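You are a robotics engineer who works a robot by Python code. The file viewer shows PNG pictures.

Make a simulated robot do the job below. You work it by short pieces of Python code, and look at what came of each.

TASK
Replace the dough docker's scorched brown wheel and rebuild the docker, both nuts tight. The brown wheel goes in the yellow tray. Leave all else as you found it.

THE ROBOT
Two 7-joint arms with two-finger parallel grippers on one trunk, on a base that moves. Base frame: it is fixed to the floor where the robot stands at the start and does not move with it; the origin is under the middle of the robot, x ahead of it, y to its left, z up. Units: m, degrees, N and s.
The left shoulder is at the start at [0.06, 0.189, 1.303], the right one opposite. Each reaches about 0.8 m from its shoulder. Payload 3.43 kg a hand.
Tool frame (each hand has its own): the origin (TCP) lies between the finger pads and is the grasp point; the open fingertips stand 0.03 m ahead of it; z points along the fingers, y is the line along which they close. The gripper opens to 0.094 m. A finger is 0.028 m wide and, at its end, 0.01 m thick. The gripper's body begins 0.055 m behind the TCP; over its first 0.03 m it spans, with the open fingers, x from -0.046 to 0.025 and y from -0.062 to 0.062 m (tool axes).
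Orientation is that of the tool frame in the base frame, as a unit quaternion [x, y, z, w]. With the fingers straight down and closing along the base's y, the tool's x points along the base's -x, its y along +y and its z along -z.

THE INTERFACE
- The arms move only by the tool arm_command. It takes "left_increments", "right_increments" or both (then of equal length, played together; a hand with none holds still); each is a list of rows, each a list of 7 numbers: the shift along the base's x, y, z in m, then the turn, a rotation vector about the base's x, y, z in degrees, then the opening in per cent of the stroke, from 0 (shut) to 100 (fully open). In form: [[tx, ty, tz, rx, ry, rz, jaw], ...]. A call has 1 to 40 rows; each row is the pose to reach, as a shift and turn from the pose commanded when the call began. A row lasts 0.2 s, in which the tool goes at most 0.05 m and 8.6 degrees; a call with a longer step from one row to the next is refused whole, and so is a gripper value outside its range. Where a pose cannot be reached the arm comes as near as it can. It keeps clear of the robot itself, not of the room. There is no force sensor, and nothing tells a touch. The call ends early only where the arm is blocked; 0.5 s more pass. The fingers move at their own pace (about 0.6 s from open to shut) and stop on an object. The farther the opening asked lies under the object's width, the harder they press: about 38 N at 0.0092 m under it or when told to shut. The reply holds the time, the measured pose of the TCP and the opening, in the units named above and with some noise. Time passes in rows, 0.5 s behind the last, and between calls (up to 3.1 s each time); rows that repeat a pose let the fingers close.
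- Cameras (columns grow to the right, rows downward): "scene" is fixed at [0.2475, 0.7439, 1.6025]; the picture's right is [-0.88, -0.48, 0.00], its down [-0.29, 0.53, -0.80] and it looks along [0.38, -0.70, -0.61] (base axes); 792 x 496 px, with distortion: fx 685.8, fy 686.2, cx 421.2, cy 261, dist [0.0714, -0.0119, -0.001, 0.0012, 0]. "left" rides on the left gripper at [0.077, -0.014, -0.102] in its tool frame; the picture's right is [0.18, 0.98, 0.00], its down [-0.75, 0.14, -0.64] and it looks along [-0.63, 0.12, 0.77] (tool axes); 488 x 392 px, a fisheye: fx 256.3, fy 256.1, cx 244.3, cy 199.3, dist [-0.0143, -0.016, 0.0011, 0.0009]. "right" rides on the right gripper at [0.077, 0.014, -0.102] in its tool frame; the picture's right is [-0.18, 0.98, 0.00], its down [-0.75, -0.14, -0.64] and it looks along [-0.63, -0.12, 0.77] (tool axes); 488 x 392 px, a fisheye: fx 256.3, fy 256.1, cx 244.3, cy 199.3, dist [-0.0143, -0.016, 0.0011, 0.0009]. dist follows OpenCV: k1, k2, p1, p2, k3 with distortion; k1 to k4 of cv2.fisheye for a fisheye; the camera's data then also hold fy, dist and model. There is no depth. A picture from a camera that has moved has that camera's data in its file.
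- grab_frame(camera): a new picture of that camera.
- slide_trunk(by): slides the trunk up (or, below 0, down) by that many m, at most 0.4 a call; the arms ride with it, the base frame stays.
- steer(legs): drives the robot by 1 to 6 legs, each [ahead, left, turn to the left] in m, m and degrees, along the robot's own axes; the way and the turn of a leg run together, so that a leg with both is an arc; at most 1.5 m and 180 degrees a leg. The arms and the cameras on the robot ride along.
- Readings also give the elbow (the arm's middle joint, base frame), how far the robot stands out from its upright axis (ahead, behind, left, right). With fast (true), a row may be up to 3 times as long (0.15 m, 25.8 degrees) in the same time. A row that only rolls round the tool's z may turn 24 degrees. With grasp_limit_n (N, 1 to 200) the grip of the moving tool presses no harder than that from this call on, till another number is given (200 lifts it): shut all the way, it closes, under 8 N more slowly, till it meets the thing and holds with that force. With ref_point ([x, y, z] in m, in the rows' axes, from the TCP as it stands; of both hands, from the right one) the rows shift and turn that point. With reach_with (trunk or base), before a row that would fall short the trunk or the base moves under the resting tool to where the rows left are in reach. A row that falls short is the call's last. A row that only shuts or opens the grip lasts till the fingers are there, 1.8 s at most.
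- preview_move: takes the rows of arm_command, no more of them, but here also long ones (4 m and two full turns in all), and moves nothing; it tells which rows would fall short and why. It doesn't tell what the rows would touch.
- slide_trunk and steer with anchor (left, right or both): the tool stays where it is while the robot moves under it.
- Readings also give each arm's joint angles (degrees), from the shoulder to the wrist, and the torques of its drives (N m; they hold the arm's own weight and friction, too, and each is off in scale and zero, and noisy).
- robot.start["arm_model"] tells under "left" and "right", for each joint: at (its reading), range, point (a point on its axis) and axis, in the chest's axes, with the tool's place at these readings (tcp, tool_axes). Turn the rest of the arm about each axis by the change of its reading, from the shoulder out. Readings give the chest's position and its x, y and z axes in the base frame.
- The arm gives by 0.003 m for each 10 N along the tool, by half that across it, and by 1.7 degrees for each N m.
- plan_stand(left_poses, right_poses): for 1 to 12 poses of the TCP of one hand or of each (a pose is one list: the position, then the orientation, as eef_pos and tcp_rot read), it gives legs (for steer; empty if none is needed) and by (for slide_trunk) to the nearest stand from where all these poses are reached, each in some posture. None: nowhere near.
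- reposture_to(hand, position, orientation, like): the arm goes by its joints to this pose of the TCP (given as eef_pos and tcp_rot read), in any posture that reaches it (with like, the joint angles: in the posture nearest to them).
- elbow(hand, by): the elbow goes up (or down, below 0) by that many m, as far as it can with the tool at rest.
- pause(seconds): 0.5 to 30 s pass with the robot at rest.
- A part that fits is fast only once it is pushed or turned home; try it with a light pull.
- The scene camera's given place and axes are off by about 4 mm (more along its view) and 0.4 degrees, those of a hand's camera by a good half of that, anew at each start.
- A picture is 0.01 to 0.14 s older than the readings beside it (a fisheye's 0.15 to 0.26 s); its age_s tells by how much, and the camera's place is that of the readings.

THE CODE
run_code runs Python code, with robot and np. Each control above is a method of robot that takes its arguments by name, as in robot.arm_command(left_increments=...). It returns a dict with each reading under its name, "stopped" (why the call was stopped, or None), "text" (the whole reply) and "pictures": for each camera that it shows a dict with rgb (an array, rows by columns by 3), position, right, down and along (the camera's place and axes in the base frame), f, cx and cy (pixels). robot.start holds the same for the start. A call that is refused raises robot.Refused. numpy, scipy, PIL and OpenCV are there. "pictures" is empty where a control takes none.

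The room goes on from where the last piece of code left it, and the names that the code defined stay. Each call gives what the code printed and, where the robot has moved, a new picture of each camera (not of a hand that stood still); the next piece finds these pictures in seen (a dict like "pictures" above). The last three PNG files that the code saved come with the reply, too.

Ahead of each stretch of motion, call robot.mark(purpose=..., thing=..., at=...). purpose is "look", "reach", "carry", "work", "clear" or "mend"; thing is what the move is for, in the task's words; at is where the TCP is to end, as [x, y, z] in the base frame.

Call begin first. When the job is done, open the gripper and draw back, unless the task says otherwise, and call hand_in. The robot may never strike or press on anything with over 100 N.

Request:
begin()

```text
The code runs in /workdir/runs/start0.
time_s: 0.0
left_eef_pos: [0.3379, 0.0884, 1.1102]
left_tcp_rot: [0.0, 1.0, 0.0, -0.001]
left_grip_width: 0.0941
left_joint angles: [-19.9, 13.1, 27.2, 118.5, 0.0, 21.3, 19.9]
left_joint torques: [-0.49, -11.79, -8.04, -2.06, -0.01, 0.05, 0.01]
left_elbow: [0.2153, 0.1339, 1.5559]
right_eef_pos: [0.3442, -0.2288, 1.1018]
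right_tcp_rot: [0.0, 1.0, 0.0, -0.001]
right_grip_width: 0.094
right_joint angles: [8.0, 17.3, 21.9, 124.0, 0.0, 16.9, -8.0]
right_joint torques: [-0.17, -6.36, -8.86, -3.59, -0.02, 0.07, 0.11]
right_elbow: [0.2342, -0.2117, 1.5567]
trunk travel left (down, up): [-0.875, 0.115]
robot x, y, heading: [-0.0014, 0.0042, 0.0]
stands out: [0.391, 0.23, 0.272, 0.291]
chest position: [0.002, 0.0001, 1.3027]
chest axes: [[1.0, 0.0, -0.0012], [0.0, 1.0, 0.0004], [0.0012, -0.0004, 1.0]]
at 0 s; pictures: scene, right, left
```

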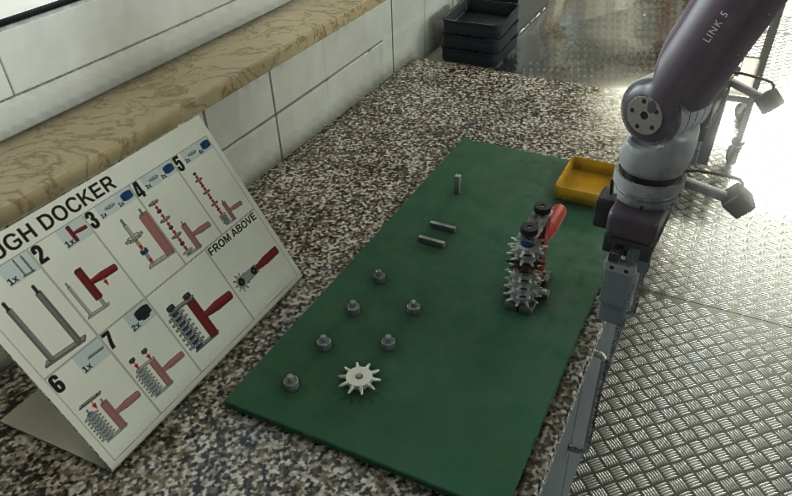

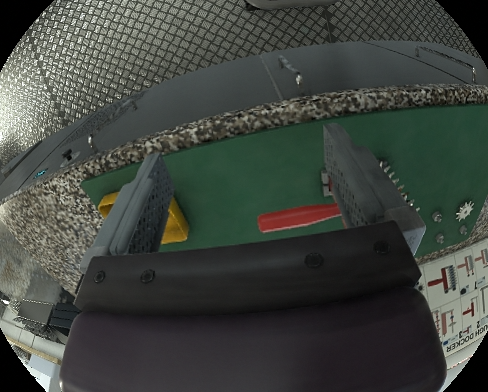

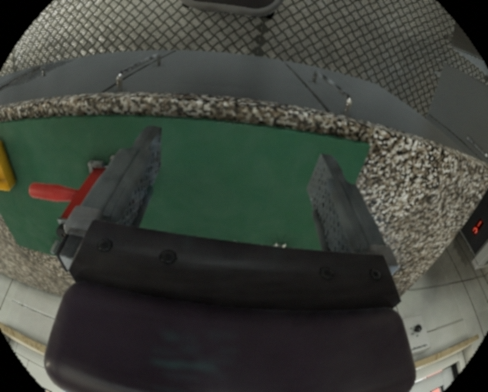

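```python
import cv2, json
from PIL import Image
print(robot.start.keys())
for k,v in robot.start.items():
    if k not in('pictures','text'): print(k, v)
P=robot.start['pictures']
for c in P:
    print(c,{k:v for k,v in P[c].items() if k!='rgb'})
def crop(img,x0,y0,x1,y1,s,name,interp=cv2.INTER_CUBIC):
    c=img[y0:y1,x0:x1]
    c=cv2.resize(c,None,fx=s,fy=s,interpolation=interp)
    Image.fromarray(c).save(name)
sc=P['scene']['rgb']
crop(sc,0,110,310,480,4,'card.png')
crop(sc,480,180,590,330,8,'docker.png')
crop(sc,270,160,480,410,5,'pegs.png')
```

```text
dict_keys(['stopped', 'text', 'time_s', 'left_eef_pos', 'left_tcp_rot', 'left_grip_width', 'left_joint angles', 'left_joint torques', 'left_elbow', 'right_eef_pos', 'right_tcp_rot', 'right_grip_width', 'right_joint angles', 'right_joint torques', 'right_elbow', 'trunk travel left (down, up)', 'robot x, y, heading', 'stands out', 'chest position', 'chest axes', 'pictures', 'arm_model'])
stopped None
time_s 0.0
left_eef_pos [0.3379, 0.0884, 1.1102]
left_tcp_rot [0.0, 1.0, 0.0, -0.001]
left_grip_width 0.0941
left_joint angles [-19.9, 13.1, 27.2, 118.5, 0.0, 21.3, 19.9]
left_joint torques [-0.49, -11.79, -8.04, -2.06, -0.01, 0.05, 0.01]
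left_elbow [0.2153, 0.1339, 1.5559]
right_eef_pos [0.3442, -0.2288, 1.1018]
right_tcp_rot [0.0, 1.0, 0.0, -0.001]
right_grip_width 0.094
right_joint angles [8.0, 17.3, 21.9, 124.0, 0.0, 16.9, -8.0]
right_joint torques [-0.17, -6.36, -8.86, -3.59, -0.02, 0.07, 0.11]
right_elbow [0.2342, -0.2117, 1.5567]
trunk travel left (down, up) [-0.875, 0.115]
robot x, y, heading [-0.0014, 0.0042, 0.0]
stands out [0.391, 0.23, 0.272, 0.291]
chest position [0.002, 0.0001, 1.3027]
chest axes [[1.0, 0.0, -0.0012], [0.0, 1.0, 0.0004], [0.0012, -0.0004, 1.0]]
arm_model {'left': {'at': [-19.92, 13.1, 27.16, 118.49, -0.01, 21.25, 19.93], 'range': [[-129.0, 129.0], [-18.0, 155.0], [-26.0, 95.0], [2.0, 147.0], [-164.0, 164.0], [-115.0, 55.0], [-172.0, 172.0]], 'point': [[0.0585, 0.1893, -0.0996], [0.0584, 0.1894, 0.0004], [0.092, 0.1772, 0.1551], [0.2132, 0.1333, 0.254], [0.2732, 0.1115, 0.186], [0.3361, 0.0887, 0.0147], [0.3362, 0.0887, -0.0553]], 'axis': [[-0.0012, 0.0004, 1.0], [0.3407, 0.9402, 0.0], [0.3407, 0.9402, 0.0], [0.3407, 0.9402, 0.0], [-0.3421, 0.124, 0.9315], [0.3409, 0.9401, 0.0001], [-0.0014, 0.0004, 1.0]], 'slides': [False, False, False, False, False, False, False], 'tcp': [0.3364, 0.0886, -0.1903], 'tool_axes': [[-1.0, 0.0001, -0.0014], [0.0001, 1.0, -0.0004], [0.0014, -0.0004, -1.0]]}, 'right': {'at': [8.0, 17.28, 21.85, 123.98, 0.01, 16.88, -8.01], 'range': [[-129.0, 129.0], [-18.0, 155.0], [-26.0, 95.0], [2.0, 147.0], [-164.0, 164.0], [-115.0, 55.0], [-172.0, 172.0]], 'point': [[0.0585, -0.1883, -0.0994], [0.0584, -0.1883, 0.0006], [0.1049, -0.1948, 0.1522], [0.2307, -0.2124, 0.2536], [0.2885, -0.2206, 0.181], [0.3416, -0.2281, 0.005], [0.3417, -0.2281, -0.065]], 'axis': [[0.0012, -0.0004, -1.0], [0.1391, 0.9903, -0.0002], [0.1391, 0.9903, -0.0002], [0.1391, 0.9903, -0.0002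], [0.2888, -0.0408, -0.9565], [0.1393, 0.9903, -0.0002], [0.0014, -0.0004, -1.0]], 'slides': [False, False, False, False, False, False, False], 'tcp': [0.3419, -0.2282, -0.2], 'tool_axes': [[-1.0, -0.0001, -0.0014], [-0.0001, 1.0, -0.0004], [0.0014, -0.0004, -1.0]]}}
scene {'position': array([0.2475, 0.7439, 1.6025]), 'right': array([-0.8773, -0.4799,  0.    ]), 'down': array([-0.2907,  0.5314, -0.7957]), 'along': array([ 0.3819, -0.6981, -0.6057]), 'f': 685.8, 'cx': 421.2, 'cy': 261.0, 'fy': 686.2, 'dist': array([ 0.0714, -0.0119, -0.001 ,  0.0012,  0.    ]), 'model': 'radial', 'age_s': 0.078}
right {'position': array([ 0.2689, -0.2145,  1.2031]), 'right': array([1.827e-01, 9.832e-01, 6.000e-04]), 'down': array([ 0.755 , -0.1407,  0.6404]), 'along': array([ 0.6297, -0.1165, -0.7681]), 'f': 256.3, 'cx': 244.3, 'cy': 199.3, 'fy': 256.1, 'dist': array([-0.0143, -0.016 ,  0.0011,  0.0009]), 'model': 'fisheye', 'age_s': 0.176}
left {'position': array([0.2629, 0.074 , 1.2124]), 'right': array([-0.1835,  0.983 ,  0.0024]), 'down': array([0.7542, 0.1392, 0.6417]), 'along': array([ 0.6304,  0.1196, -0.767 ]), 'f': 256.3, 'cx': 244.3, 'cy': 199.3, 'fy': 256.1, 'dist': array([-0.0143, -0.016 ,  0.0011,  0.0009]), 'model': 'fisheye', 'age_s': 0.197}
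at 0 s; pictures: card.png, docker.png, pegs.png
```

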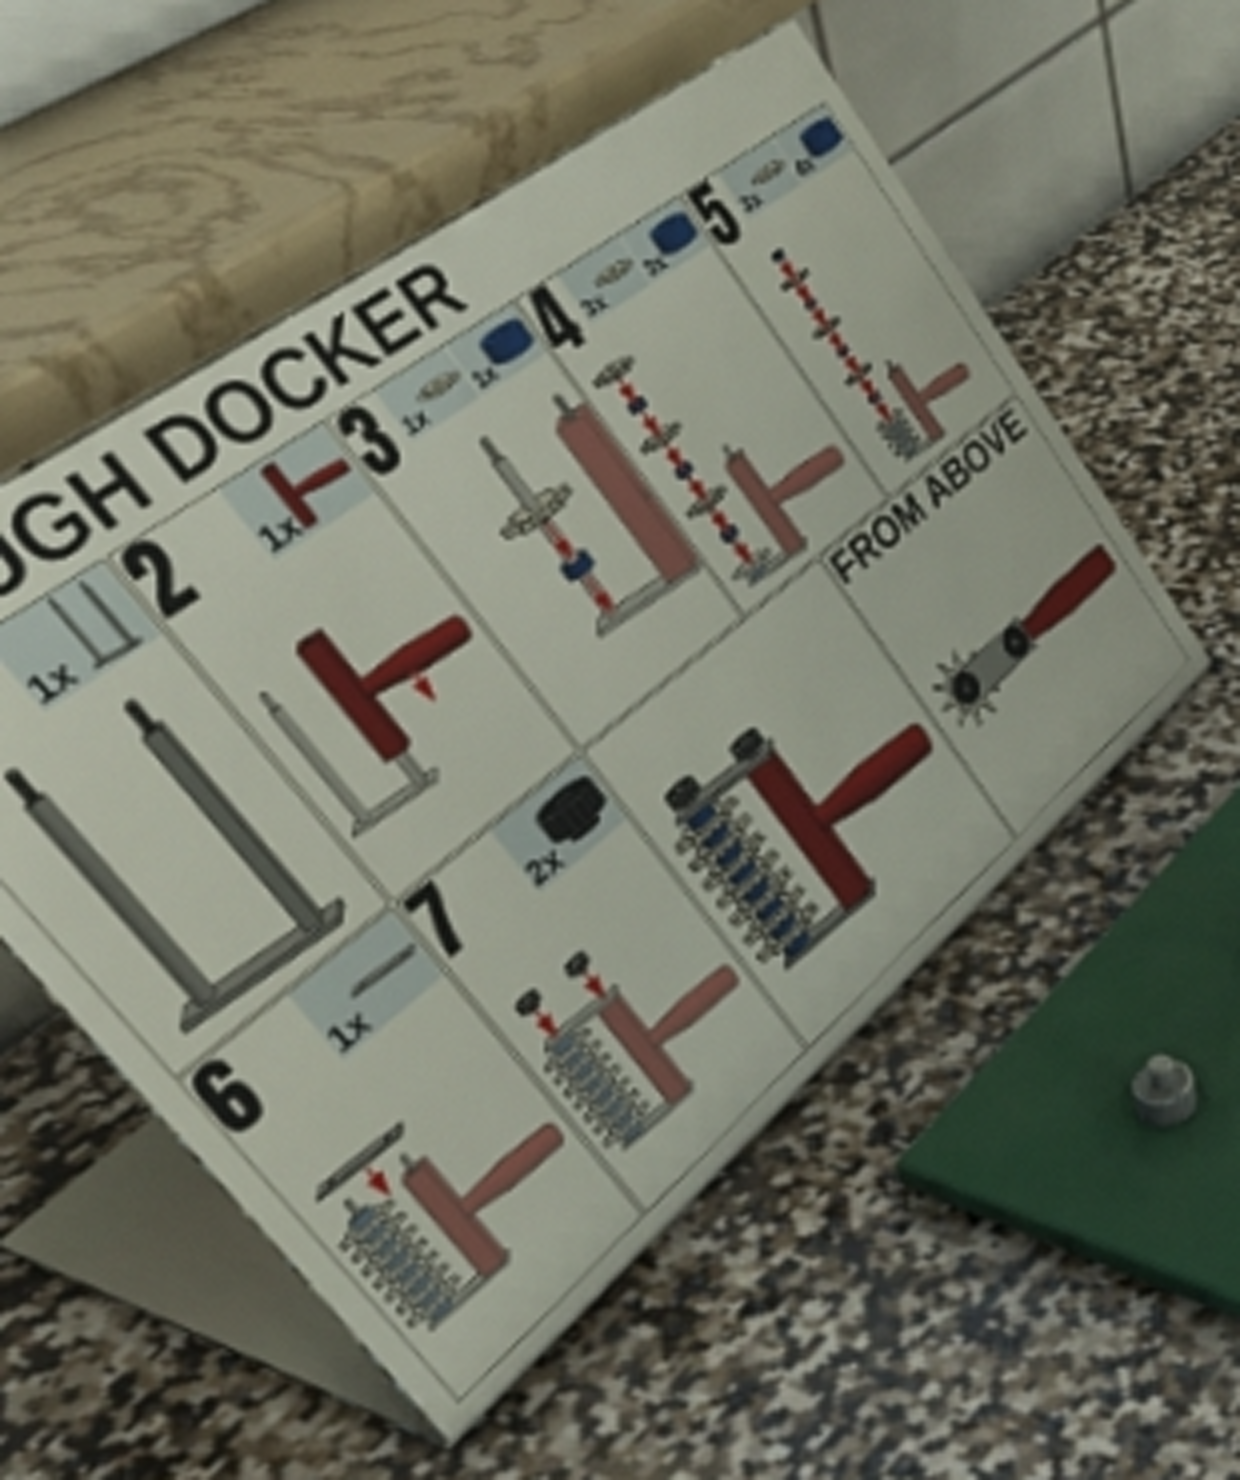

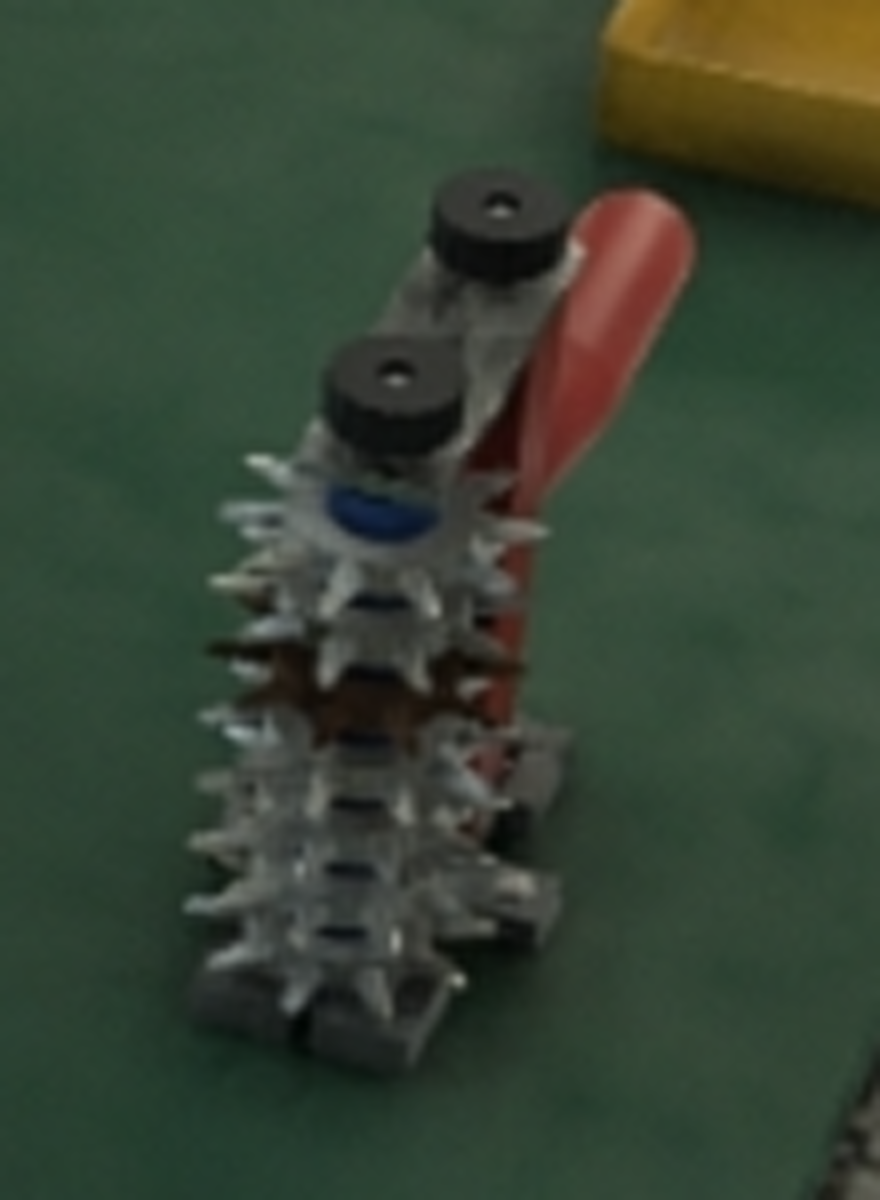

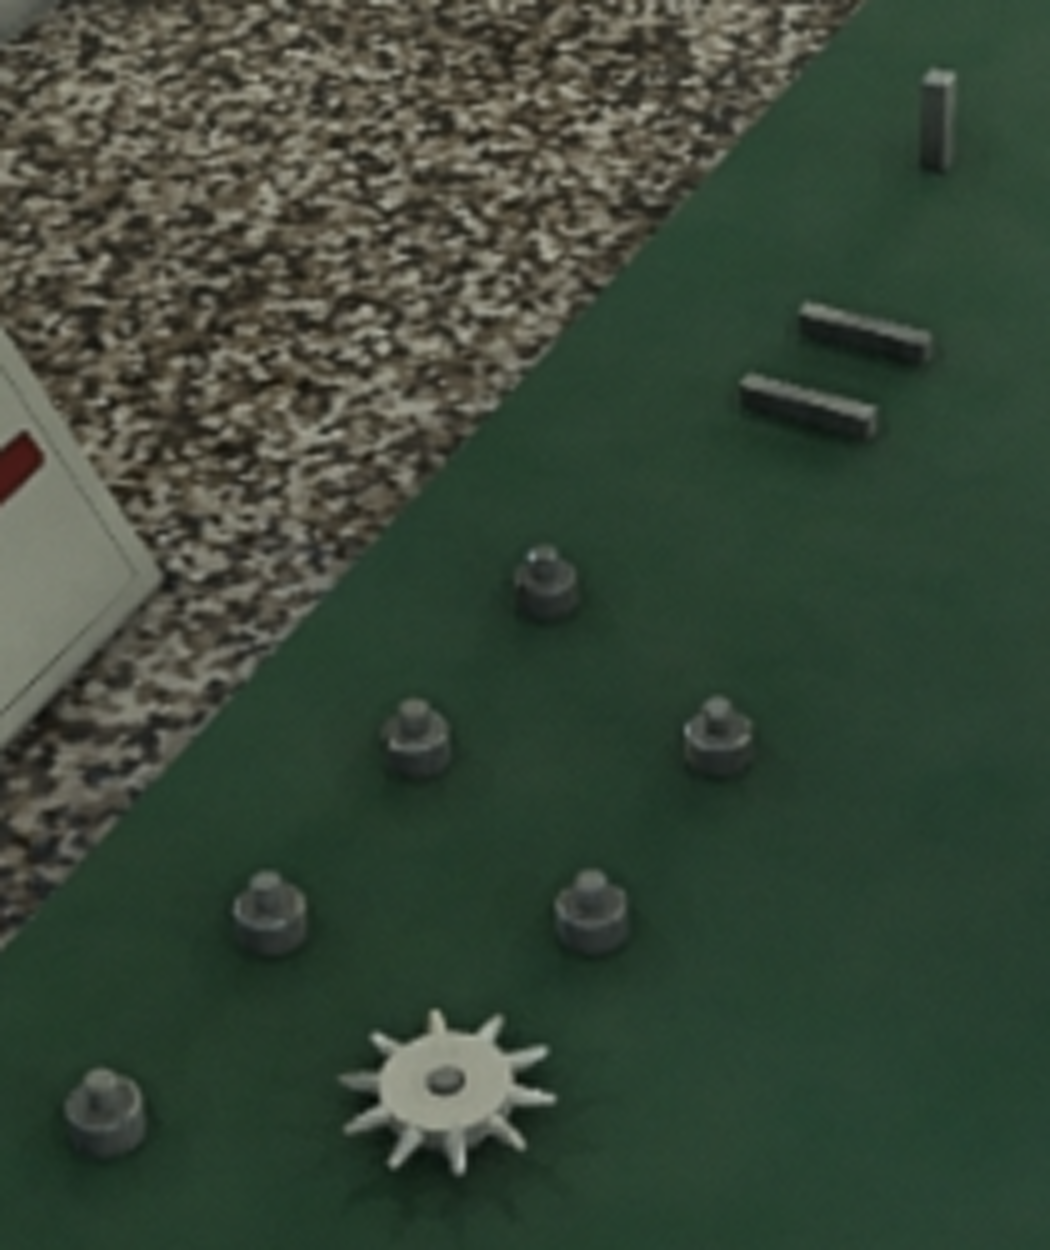

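```python
from scipy.spatial.transform import Rotation as Rot
def grab(cam,n=1):
    ims=[];p=None;poses=[]
    for i in range(n):
        r=robot.grab_frame(camera=cam)
        p=r['pictures'][cam]; ims.append(p['rgb'].astype(np.float32)); poses.append(np.r_[p['position'],p['right'],p['down'],p['along']])
    q=dict(p); q['rgb']=np.clip(np.mean(ims,0)+.5,0,255).astype(np.uint8); q['f32']=np.mean(ims,0)
    m=np.mean(poses,0); q['position']=m[:3]; q['right']=m[3:6]; q['down']=m[6:9]; q['along']=m[9:12]
    q['posestd']=np.std(poses,0)
    return q
r=robot.grab_frame(camera='scene'); print(r.keys(), r['text'])
S0=grab('scene',12); R0=grab('right',8); L0=grab('left',8)
print(R0['posestd'])
def crop(p,x0,y0,x1,y1,s,name,gain=1.0,gamma=1.0,grid=True,marks=None):
    img=p['f32'] if isinstance(p,dict) and 'f32' in p else (p['rgb'] if isinstance(p,dict) else p).astype(np.float32)
    M=np.array([[1/s,0,x0-0.5+0.5/s],[0,1/s,y0-0.5+0.5/s]])
    c=cv2.warpAffine(img,M,(int((x1-x0)*s),int((y1-y0)*s)),flags=cv2.INTER_LANCZOS4|cv2.WARP_INVERSE_MAP)
    c=np.clip(255*np.clip(c*gain/255,0,1)**gamma,0,255).astype(np.uint8).copy()
    if grid:
        st=10 if s>=5 else (20 if s>=3 else 50)
        for x in range((x0//st+1)*st,x1,st):
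            X=int((x-x0+.5)*s); cv2.line(c,(X,0),(X,8),(255,255,0),1); cv2.putText(c,str(x),(X-14,22),0,.45,(255,255,0),1)
        for y in range((y0//st+1)*st,y1,st):
            Y=int((y-y0+.5)*s); cv2.line(c,(0,Y),(8,Y),(255,255,0),1); cv2.putText(c,str(y),(10,Y+4),0,.45,(255,255,0),1)
    if marks is not None:
        for mk in marks:
            pts,col=mk
            for u,v in np.atleast_2d(pts):
                if np.isfinite(u): cv2.circle(c,(int(round(((u-x0+.5)*s-.5)*4)),int(round(((v-y0+.5)*s-.5)*4))),4,col,-1,cv2.LINE_AA,2)
    if name: Image.fromarray(c).save(name)
    return c
crop(S0,485,190,580,325,10,'docker.png',gain=1.3,gamma=.8)
crop(R0,230,100,488,300,5,'r.png',gain=1.2,gamma=.8)
crop(L0,0,100,200,300,5,'l.png',gain=1.2,gamma=.8)
```

```text
dict_keys(['stopped', 'text', 'taken', 'pictures']) taken
[0.00000000e+00 2.77555756e-17 0.00000000e+00 2.77555756e-17
 0.00000000e+00 0.00000000e+00 0.00000000e+00 2.77555756e-17
 0.00000000e+00 0.00000000e+00 1.38777878e-17 0.00000000e+00]
at 0 s; pictures: docker.png, r.png, l.png
```

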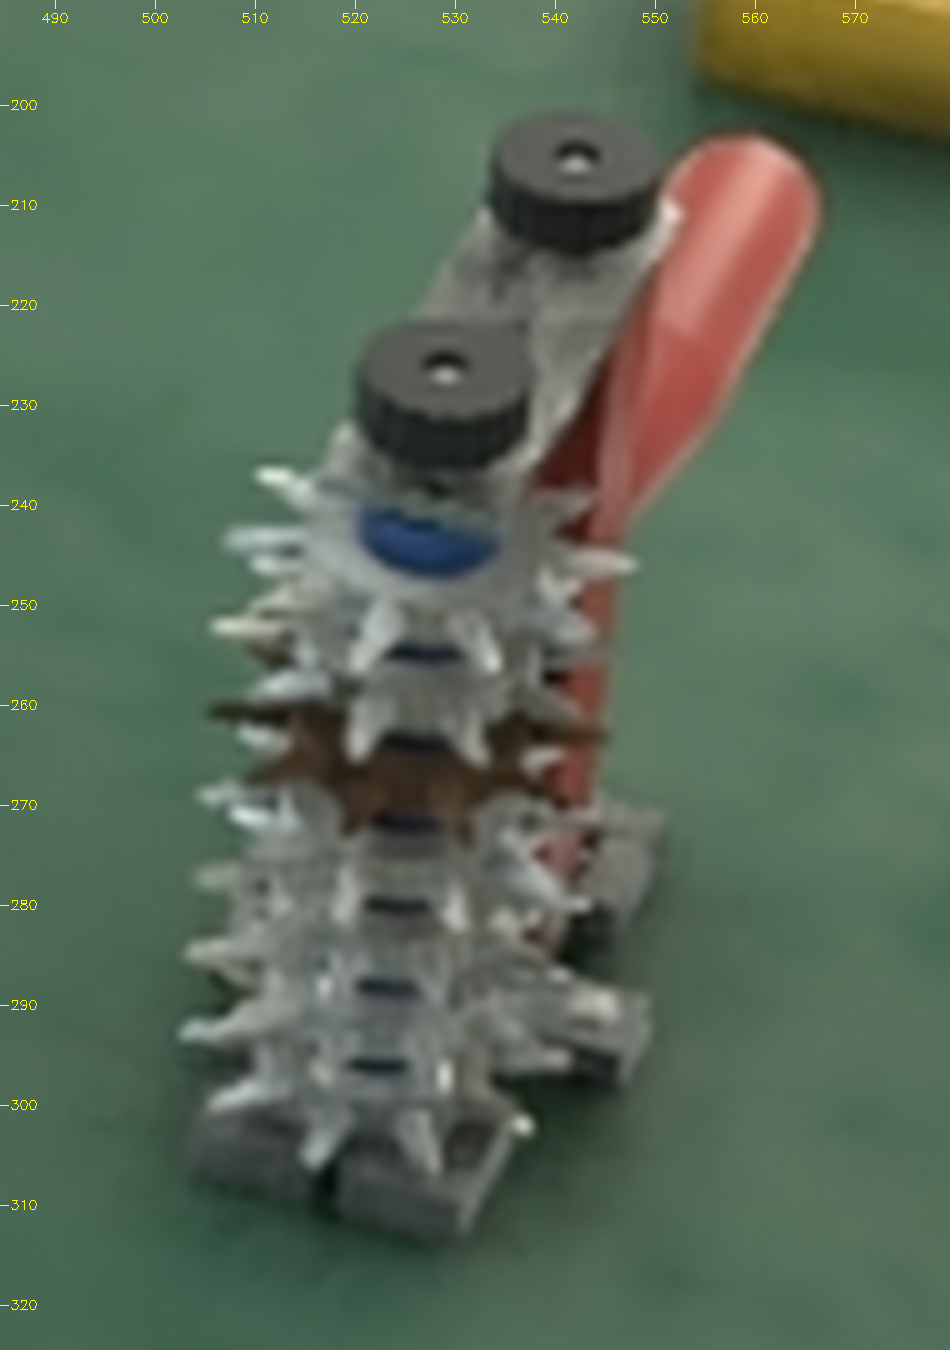

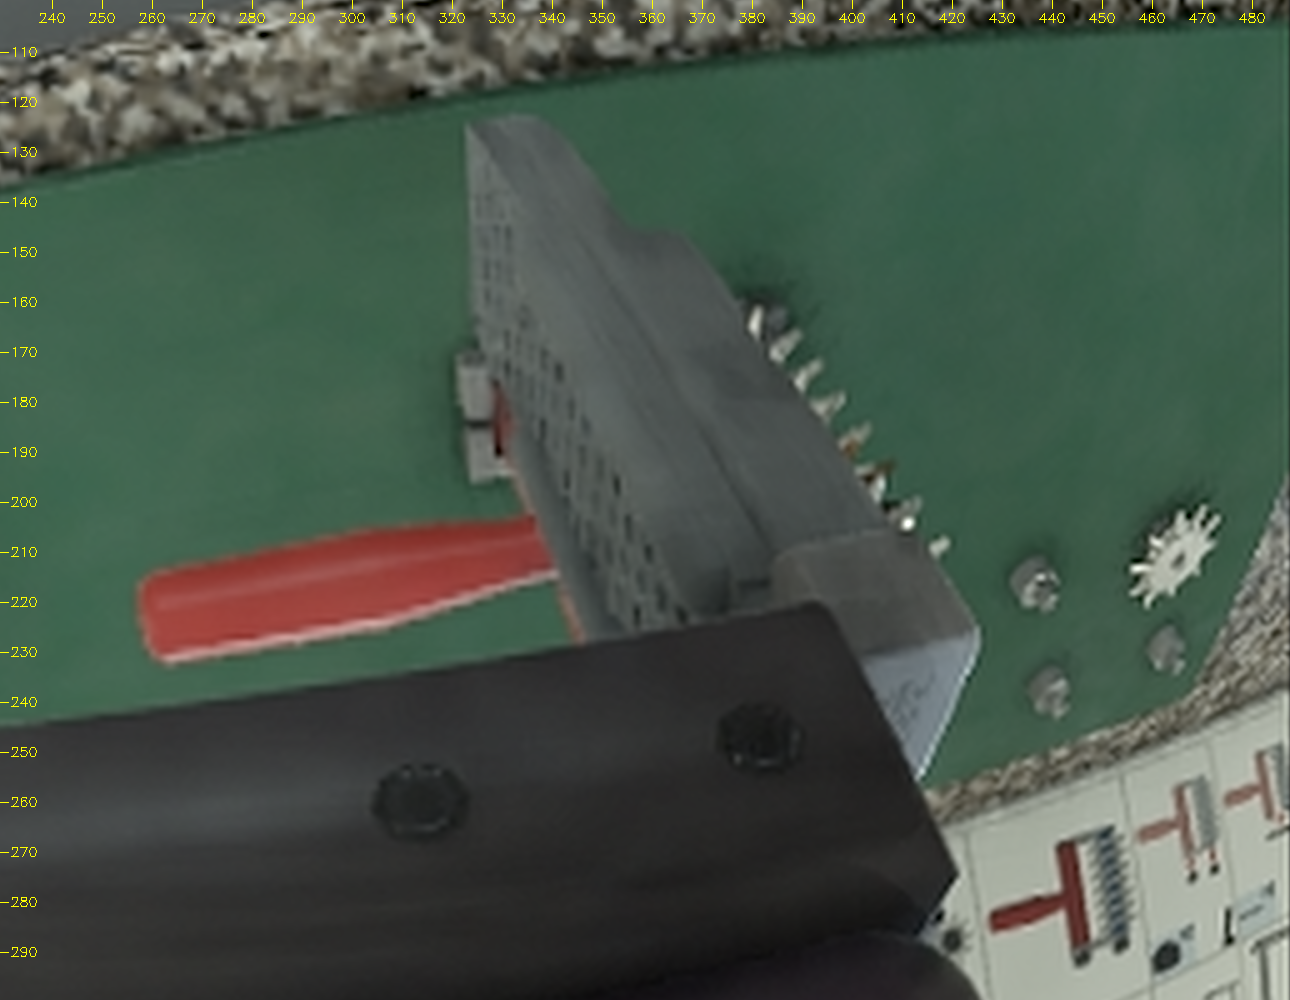

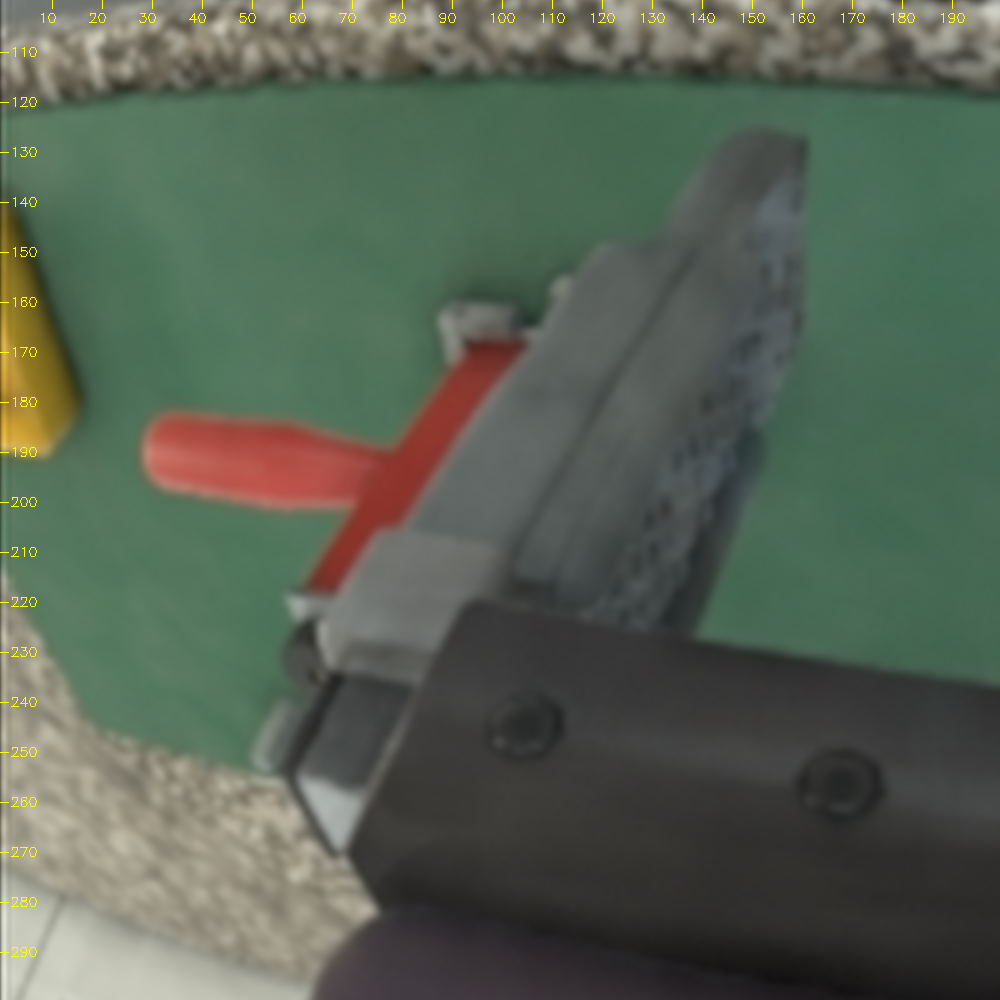

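```python
def camR(p):
    R=np.array([p['right'],p['down'],p['along']],float)
    U,_,Vt=np.linalg.svd(R); return U@Vt   # rows: cam axes in base
def proj(p,X):
    X=np.atleast_2d(np.array(X,float)); c=(X-p['position'])@camR(p).T
    d=np.array(p['dist'])
    if p['model']=='fisheye':
        r=np.hypot(c[:,0],c[:,1]); th=np.arctan2(r,c[:,2])
        td=th*(1+d[0]*th**2+d[1]*th**4+d[2]*th**6+d[3]*th**8)
        s=td/np.maximum(r,1e-12); x=c[:,0]*s; y=c[:,1]*s
    else:
        a=c[:,0]/c[:,2]; b=c[:,1]/c[:,2]; r2=a*a+b*b
        k=1+d[0]*r2+d[1]*r2**2+d[4]*r2**3
        x=a*k+2*d[2]*a*b+d[3]*(r2+2*a*a); y=b*k+d[2]*(r2+2*b*b)+2*d[3]*a*b
    return np.c_[p['f']*x+p['cx'],p['fy']*y+p['cy']]
def ray(p,uv):
    uv=np.atleast_2d(np.array(uv,float)); d=np.array(p['dist'])
    K=np.array([[p['f'],0,p['cx']],[0,p['fy'],p['cy']],[0,0,1]])
    if p['model']=='fisheye':
        x=(uv[:,0]-p['cx'])/p['f']; y=(uv[:,1]-p['cy'])/p['fy']; td=np.hypot(x,y); th=td.copy()
        for i in range(20): th=td/(1+d[0]*th**2+d[1]*th**4+d[2]*th**6+d[3]*th**8)
        s=np.sin(th)/np.maximum(td,1e-12); c=np.c_[x*s,y*s,np.cos(th)]
    else:
        n=cv2.undistortPoints(uv.reshape(-1,1,2),K,d).reshape(-1,2); c=np.c_[n,np.ones(len(n))]; c/=np.linalg.norm(c,axis=1)[:,None]
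    return c@camR(p)
def onz(p,uv,z):
    d=ray(p,uv); t=(z-p['position'][2])/d[:,2]; return p['position']+d*t[:,None]
def tri(obs):
    A=np.zeros((3,3)); b=np.zeros(3)
    for p,uv in obs:
        d=ray(p,uv)[0]; M=np.eye(3)-np.outer(d,d); A+=M; b+=M@p['position']
    X=np.linalg.solve(A,b)
    return X,[np.round(proj(p,X)[0]-uv,2) for p,uv in obs]
np.set_printoptions(precision=4,suppress=True,linewidth=160)
crop(S0,275,260,430,405,8,'pegs.png',gain=1.3,gamma=.8)
crop(R0,420,190,488,260,14,'r.png',gain=1.2,gamma=.8)
crop(S0,405,135,640,260,5,'bars.png',gain=1.3,gamma=.8)
print(tri([(S0,(359,376)),(R0,(465,211))]))
print(tri([(S0,(542,205)),(L0,(63,231))]))
```

```text
(array([0.6331, 0.2145, 0.9101]), [array([0.44, 0.67]), array([-0.05,  0.49])])
(array([ 0.5118, -0.1243,  1.0308]), [array([-0.05,  1.58]), array([-1.14,  1.24])])
at 0 s; pictures: pegs.png, r.png, bars.png
```

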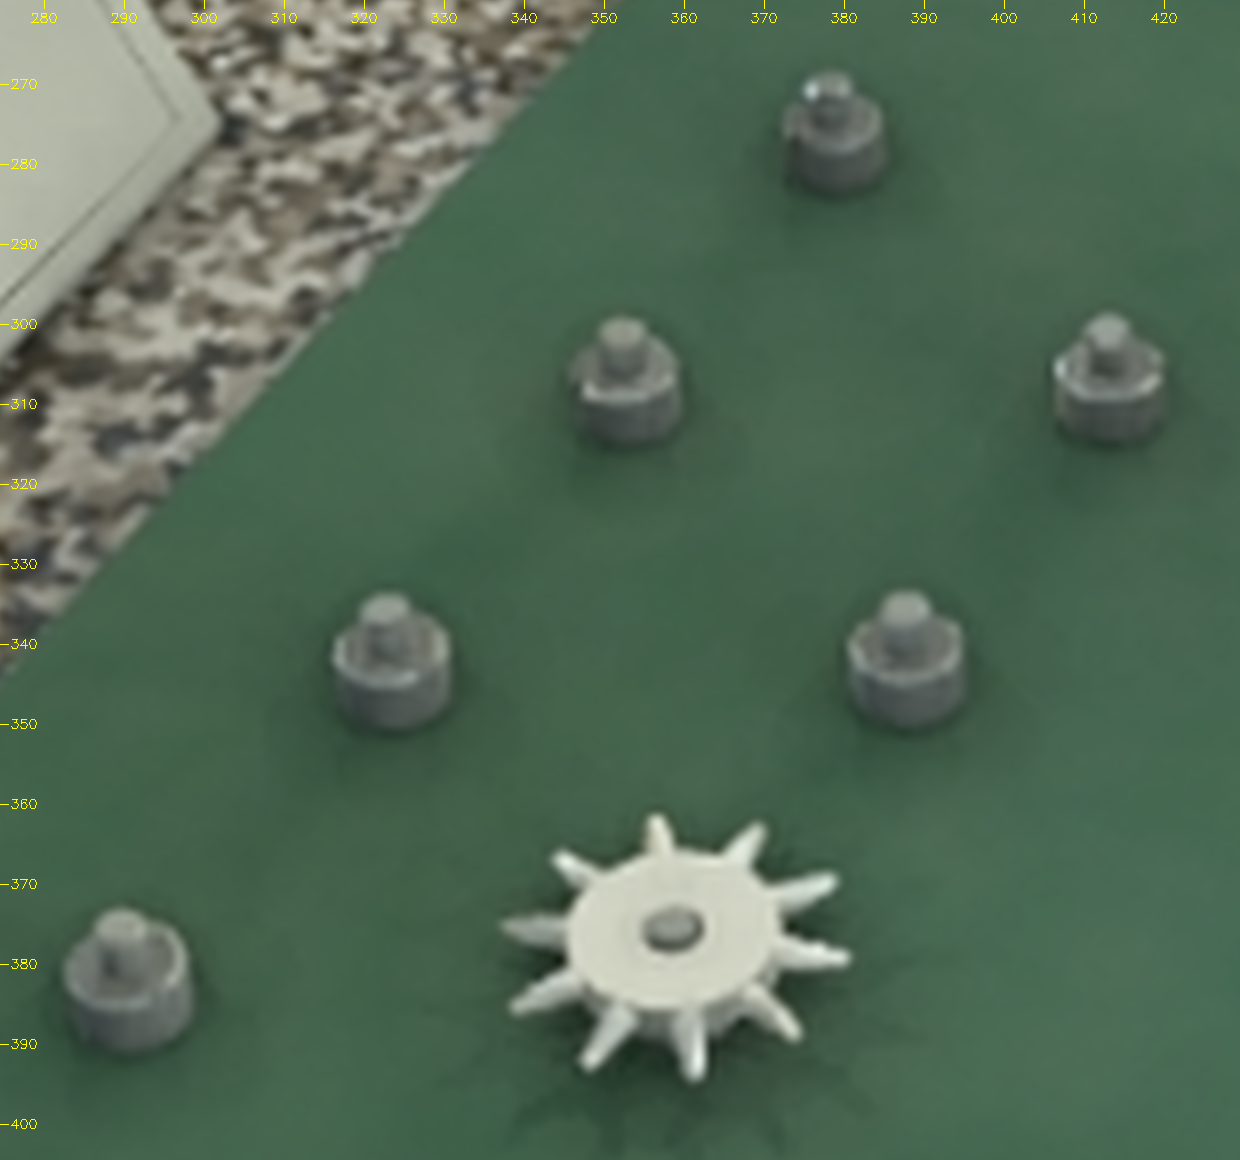

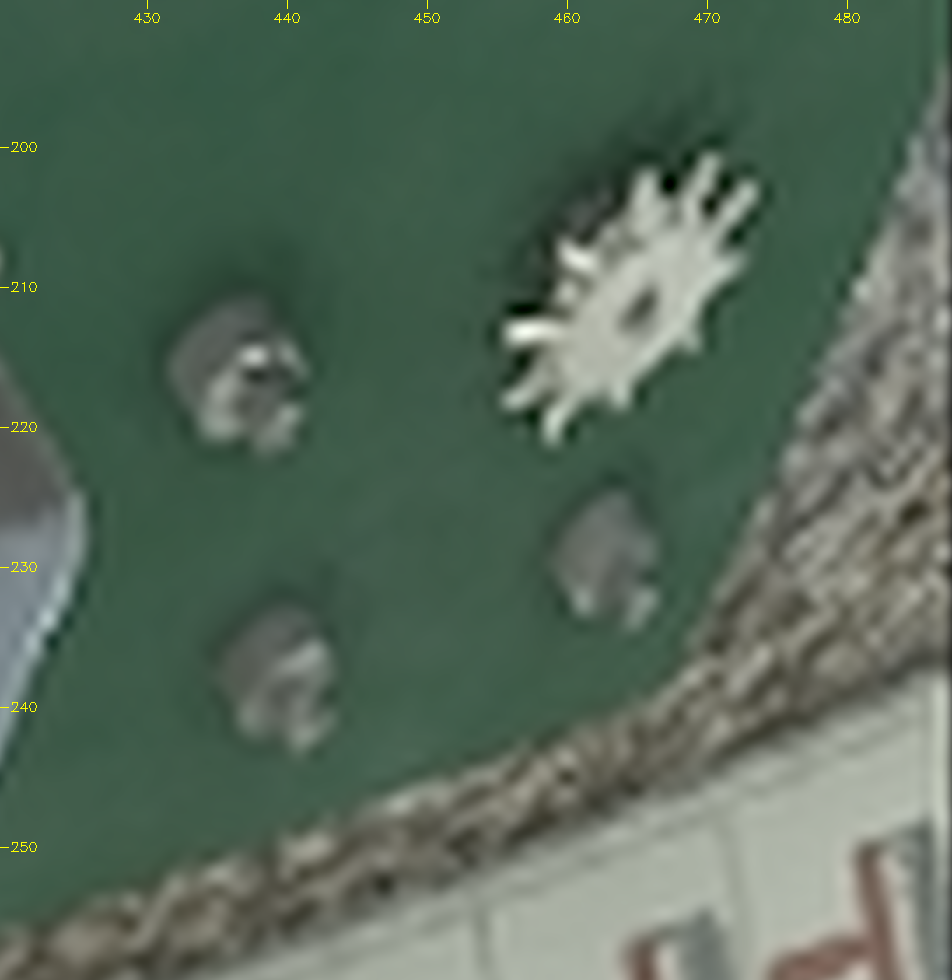

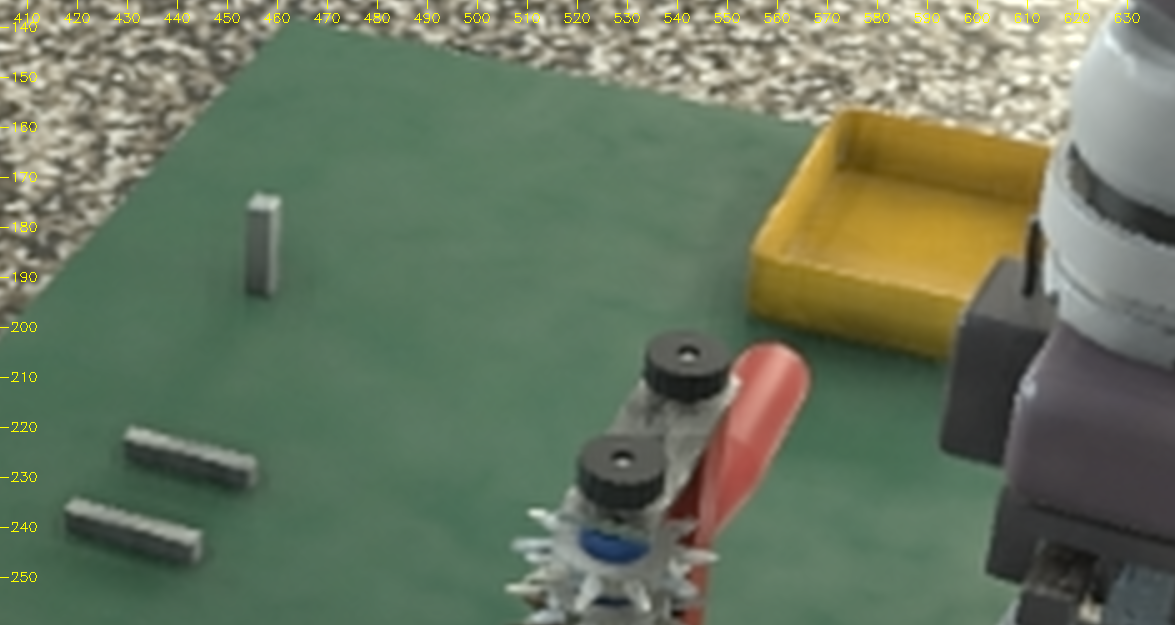

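```python
print('spare',tri([(S0,(358.2,375.2)),(R0,(465.2,211.5))]))
print('peg b2',tri([(S0,(387.3,335.2)),(R0,(439,220))]))
print('peg a3',tri([(S0,(322.3,335.3)),(R0,(441.5,241.5))]))
print('peg a4',tri([(S0,(289.2,375.0)),(R0,(465.2,233))]))
print('handle end',tri([(S0,(559,209)),(R0,(259,223.5)),(L0,(29,190))]))
print('tray corner', tri([(S0,(555,184)),(R0,(187,240))]))
for z in (0.905,0.91):
    print(z); print(onz(S0,[(378,270.3),(352,300.7),(322.3,335.3),(289.2,375),(412.7,300.3),(387.3,335.2),(358.2,375.2)],z))
zm=0.885
print('mat corners',onz(S0,[(226,402),(465,138),(520,495),(605,280)],zm))
print('bars',onz(S0,[(431,221),(455,227),(419,235.5),(444,242)],zm+.01))
print('post',onz(S0,[(457,193)],zm))
print('tray',onz(S0,[(555,184),(574,157),(614,164),(598,194)],zm+.025))
for z in (1.025,1.03,1.035,1.04): print(z,onz(S0,[(529,226),(542.2,205),(520.5,227),(537.7,227.5)],z))
print('nest',onz(S0,[(504,305),(531,312),(549.5,290),(551,271)],zm+.004))
print('wheel',onz(S0,[(337,375.3),(380.5,379),(345,376),(371.5,375),(354.4,375.3),(362,375.2)],.91))
print('peg',onz(S0,[(380.3,340.5),(394.7,340.5),(384.3,335.5),(390.5,335.5)],.905))
crop(R0,60,120,280,290,5,'r.png',gain=1.2,gamma=.8)
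```

```text
spare (array([0.634 , 0.2148, 0.9112]), [array([0.53, 0.81]), array([-0.06,  0.59])])
peg b2 (array([0.639 , 0.1292, 0.912 ]), [array([0.54, 0.89]), array([-0.08,  0.72])])
peg a3 (array([0.7217, 0.1748, 0.9123]), [array([0.4 , 0.78]), array([-0.07,  0.54])])
peg a4 (array([0.7158, 0.2602, 0.9128]), [array([0.38, 0.68]), array([-0.05,  0.42])])
handle end (array([ 0.5146, -0.241 ,  0.9605]), [array([ 1.48, -0.76]), array([-0.85,  0.94]), array([ 1.87, -0.04])])
tray corner (array([ 0.5658, -0.367 ,  0.9269]), [array([0.12, 0.34]), array([-0.09,  0.4 ])])
0.905
[[ 0.7376 -0.0036  0.905 ]
 [ 0.7329  0.0815  0.905 ]
 [ 0.7283  0.1676  0.905 ]
 [ 0.7223  0.2539  0.905 ]
 [ 0.6503  0.0352  0.905 ]
 [ 0.6446  0.1218  0.905 ]
 [ 0.6389  0.2091  0.905 ]]
0.91
[[0.7341 0.0018 0.91  ]
 [0.7294 0.0862 0.91  ]
 [0.7248 0.1717 0.91  ]
 [0.7189 0.2574 0.91  ]
 [0.6474 0.0403 0.91  ]
 [0.6418 0.1262 0.91  ]
 [0.6361 0.2129 0.91  ]]
mat corners [[ 0.7805  0.3198  0.885 ]
 [ 0.8326 -0.5309  0.885 ]
 [ 0.3775  0.2625  0.885 ]
 [ 0.4077 -0.1835  0.885 ]]
bars [[ 0.7361 -0.1869  0.895 ]
 [ 0.6886 -0.1906  0.895 ]
 [ 0.7332 -0.1357  0.895 ]
 [ 0.6848 -0.1394  0.895 ]]
post [[ 0.7444 -0.3123  0.885 ]]
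tray [[ 0.5744 -0.3959  0.91  ]
 [ 0.5773 -0.5166  0.91  ]
 [ 0.4969 -0.5263  0.91  ]
 [ 0.4903 -0.3993  0.91  ]]
1.025 [[ 0.5122 -0.0738  1.025 ]
 [ 0.5157 -0.1375  1.025 ]
 [ 0.5223 -0.0654  1.025 ]
 [ 0.4995 -0.0763  1.025 ]]
1.03 [[ 0.5099 -0.0667  1.03  ]
 [ 0.5134 -0.1298  1.03  ]
 [ 0.5199 -0.0584  1.03  ]
 [ 0.4973 -0.0692  1.03  ]]
1.035 [[ 0.5077 -0.0597  1.035 ]
 [ 0.5111 -0.1222  1.035 ]
 [ 0.5175 -0.0513  1.035 ]
 [ 0.4951 -0.0621  1.035 ]]
1.04 [[ 0.5054 -0.0526  1.04  ]
 [ 0.5087 -0.1146  1.04  ]
 [ 0.5152 -0.0443  1.04  ]
 [ 0.493  -0.055   1.04  ]]
nest [[ 0.5273 -0.0405  0.889 ]
 [ 0.4839 -0.0454  0.889 ]
 [ 0.4774 -0.1101  0.889 ]
 [ 0.4927 -0.1587  0.889 ]]
wheel [[0.6614 0.2269 0.91  ]
 [0.6057 0.2043 0.91  ]
 [0.6511 0.2228 0.91  ]
 [0.6203 0.2039 0.91  ]
 [0.6405 0.2156 0.91  ]
 [0.6315 0.2104 0.91  ]]
peg [[0.6478 0.1362 0.905 ]
 [0.6294 0.1262 0.905 ]
 [0.6482 0.1244 0.905 ]
 [0.6402 0.1201 0.905 ]]
at 0 s; pictures: r.png
```

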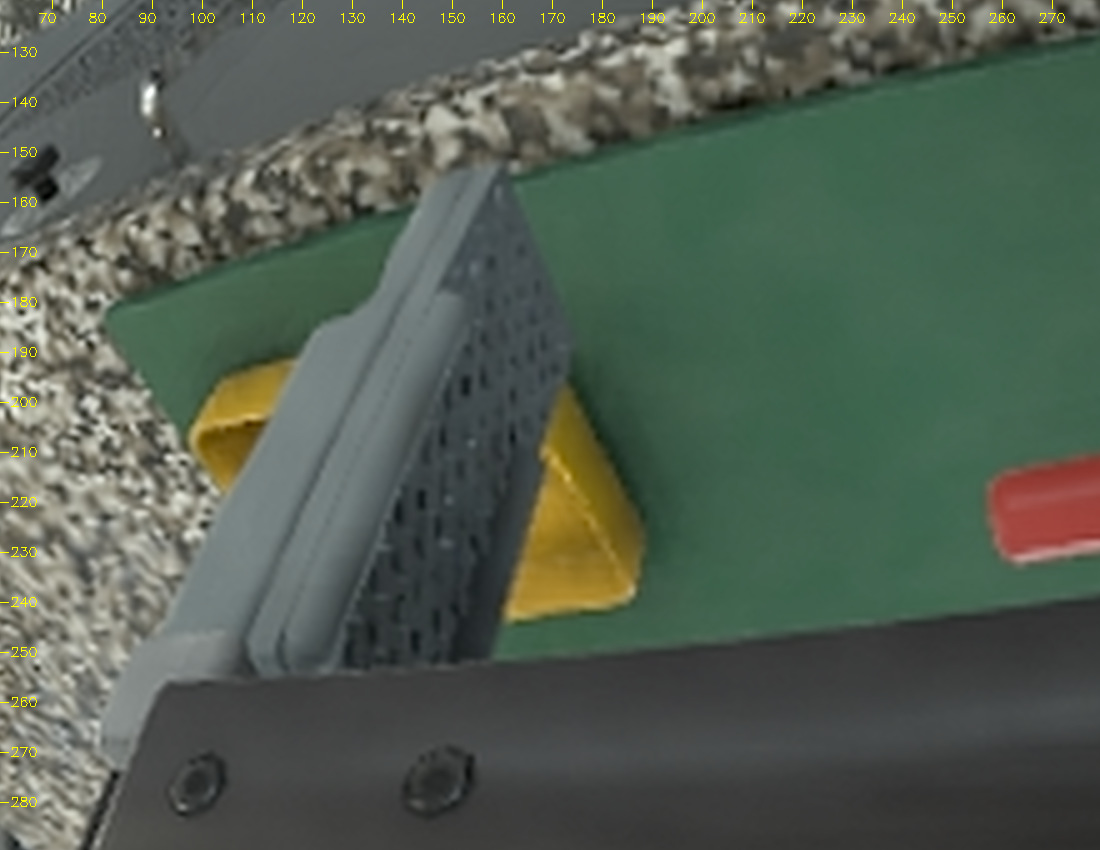

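```python
crop(R0,180,0,400,130,5,'r.png',gain=1.2,gamma=.7)
crop(L0,80,0,380,130,4,'l.png',gain=1.2,gamma=.7)
crop(S0,570,0,792,340,4,'s.png',gain=1.2,gamma=.7)
def Rdown(yaw):  # tool down; yaw about base z from the start orientation
    return Rot.from_euler('z',yaw,degrees=True)*Rot.from_quat([0,1,0,0])
def pose7(p,yaw): return list(map(float,p))+list(map(float,Rdown(yaw).as_quat()))
print(robot.plan_stand(left_poses=[pose7([.634,.215,.935],93),pose7([.647,.04,.935],93),pose7([.508,-.06,1.06],93)],right_poses=[pose7([.508,-.06,1.06],93),pose7([.5,-.43,.94],93),pose7([.71,-.16,.93],93)])['text'])
print(robot.plan_stand(left_poses=[pose7([.634,.215,.935],93),pose7([.729,.086,.935],93),pose7([.508,-.06,1.06],93)],right_poses=[pose7([.508,-.06,1.06],93),pose7([.5,-.43,.94],93),pose7([.71,-.16,.93],93)])['text'])
# finger outline in tool frame from right cam
def totool(X,pos,q): return Rot.from_quat(q).inv().apply(np.atleast_2d(X)-pos)
pos=np.array(robot.start['right_eef_pos']);q=robot.start['right_tcp_rot']
Rt=Rot.from_quat(q); c=totool(R0['position'],pos,q)[0]; print('cam in tool',c)
def onplane_tool(uv,ax,val):
    d=Rt.inv().apply(ray(R0,uv)); t=(val-c[ax])/d[:,ax]; return c+d*t[:,None]
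print(onplane_tool([(160,153),(166,170),(173,190),(172,200),(165,225),(158,250),(152,180),(140,215),(128,245)],1,-.047))
print(onplane_tool([(323,124),(324,150),(325,170),(333,190),(345,225),(340,160),(355,190),(370,220)],1,.047))
```

```text
legs: None
by: None
legs: None
by: None
cam in tool [ 0.0755  0.0143 -0.1011]
[[ 0.015  -0.047   0.0256]
 [ 0.0035 -0.047   0.0244]
 [-0.0105 -0.047   0.0224]
 [-0.0129 -0.047   0.0155]
 [-0.0138 -0.047  -0.0052]
 [-0.014  -0.047  -0.0229]
 [ 0.011  -0.047   0.0039]
 [ 0.0087 -0.047  -0.0205]
 [ 0.0088 -0.047  -0.0388]]
[[ 0.0162  0.047   0.0253]
 [-0.0001  0.047   0.0247]
 [-0.0128  0.047   0.0227]
 [-0.014   0.047   0.0047]
 [-0.0169  0.047  -0.0193]
 [ 0.0113  0.047  -0.0049]
 [ 0.0103  0.047  -0.0259]
 [ 0.0104  0.047  -0.0432]]
at 0 s; pictures: scene, r.png, l.png, s.png
```

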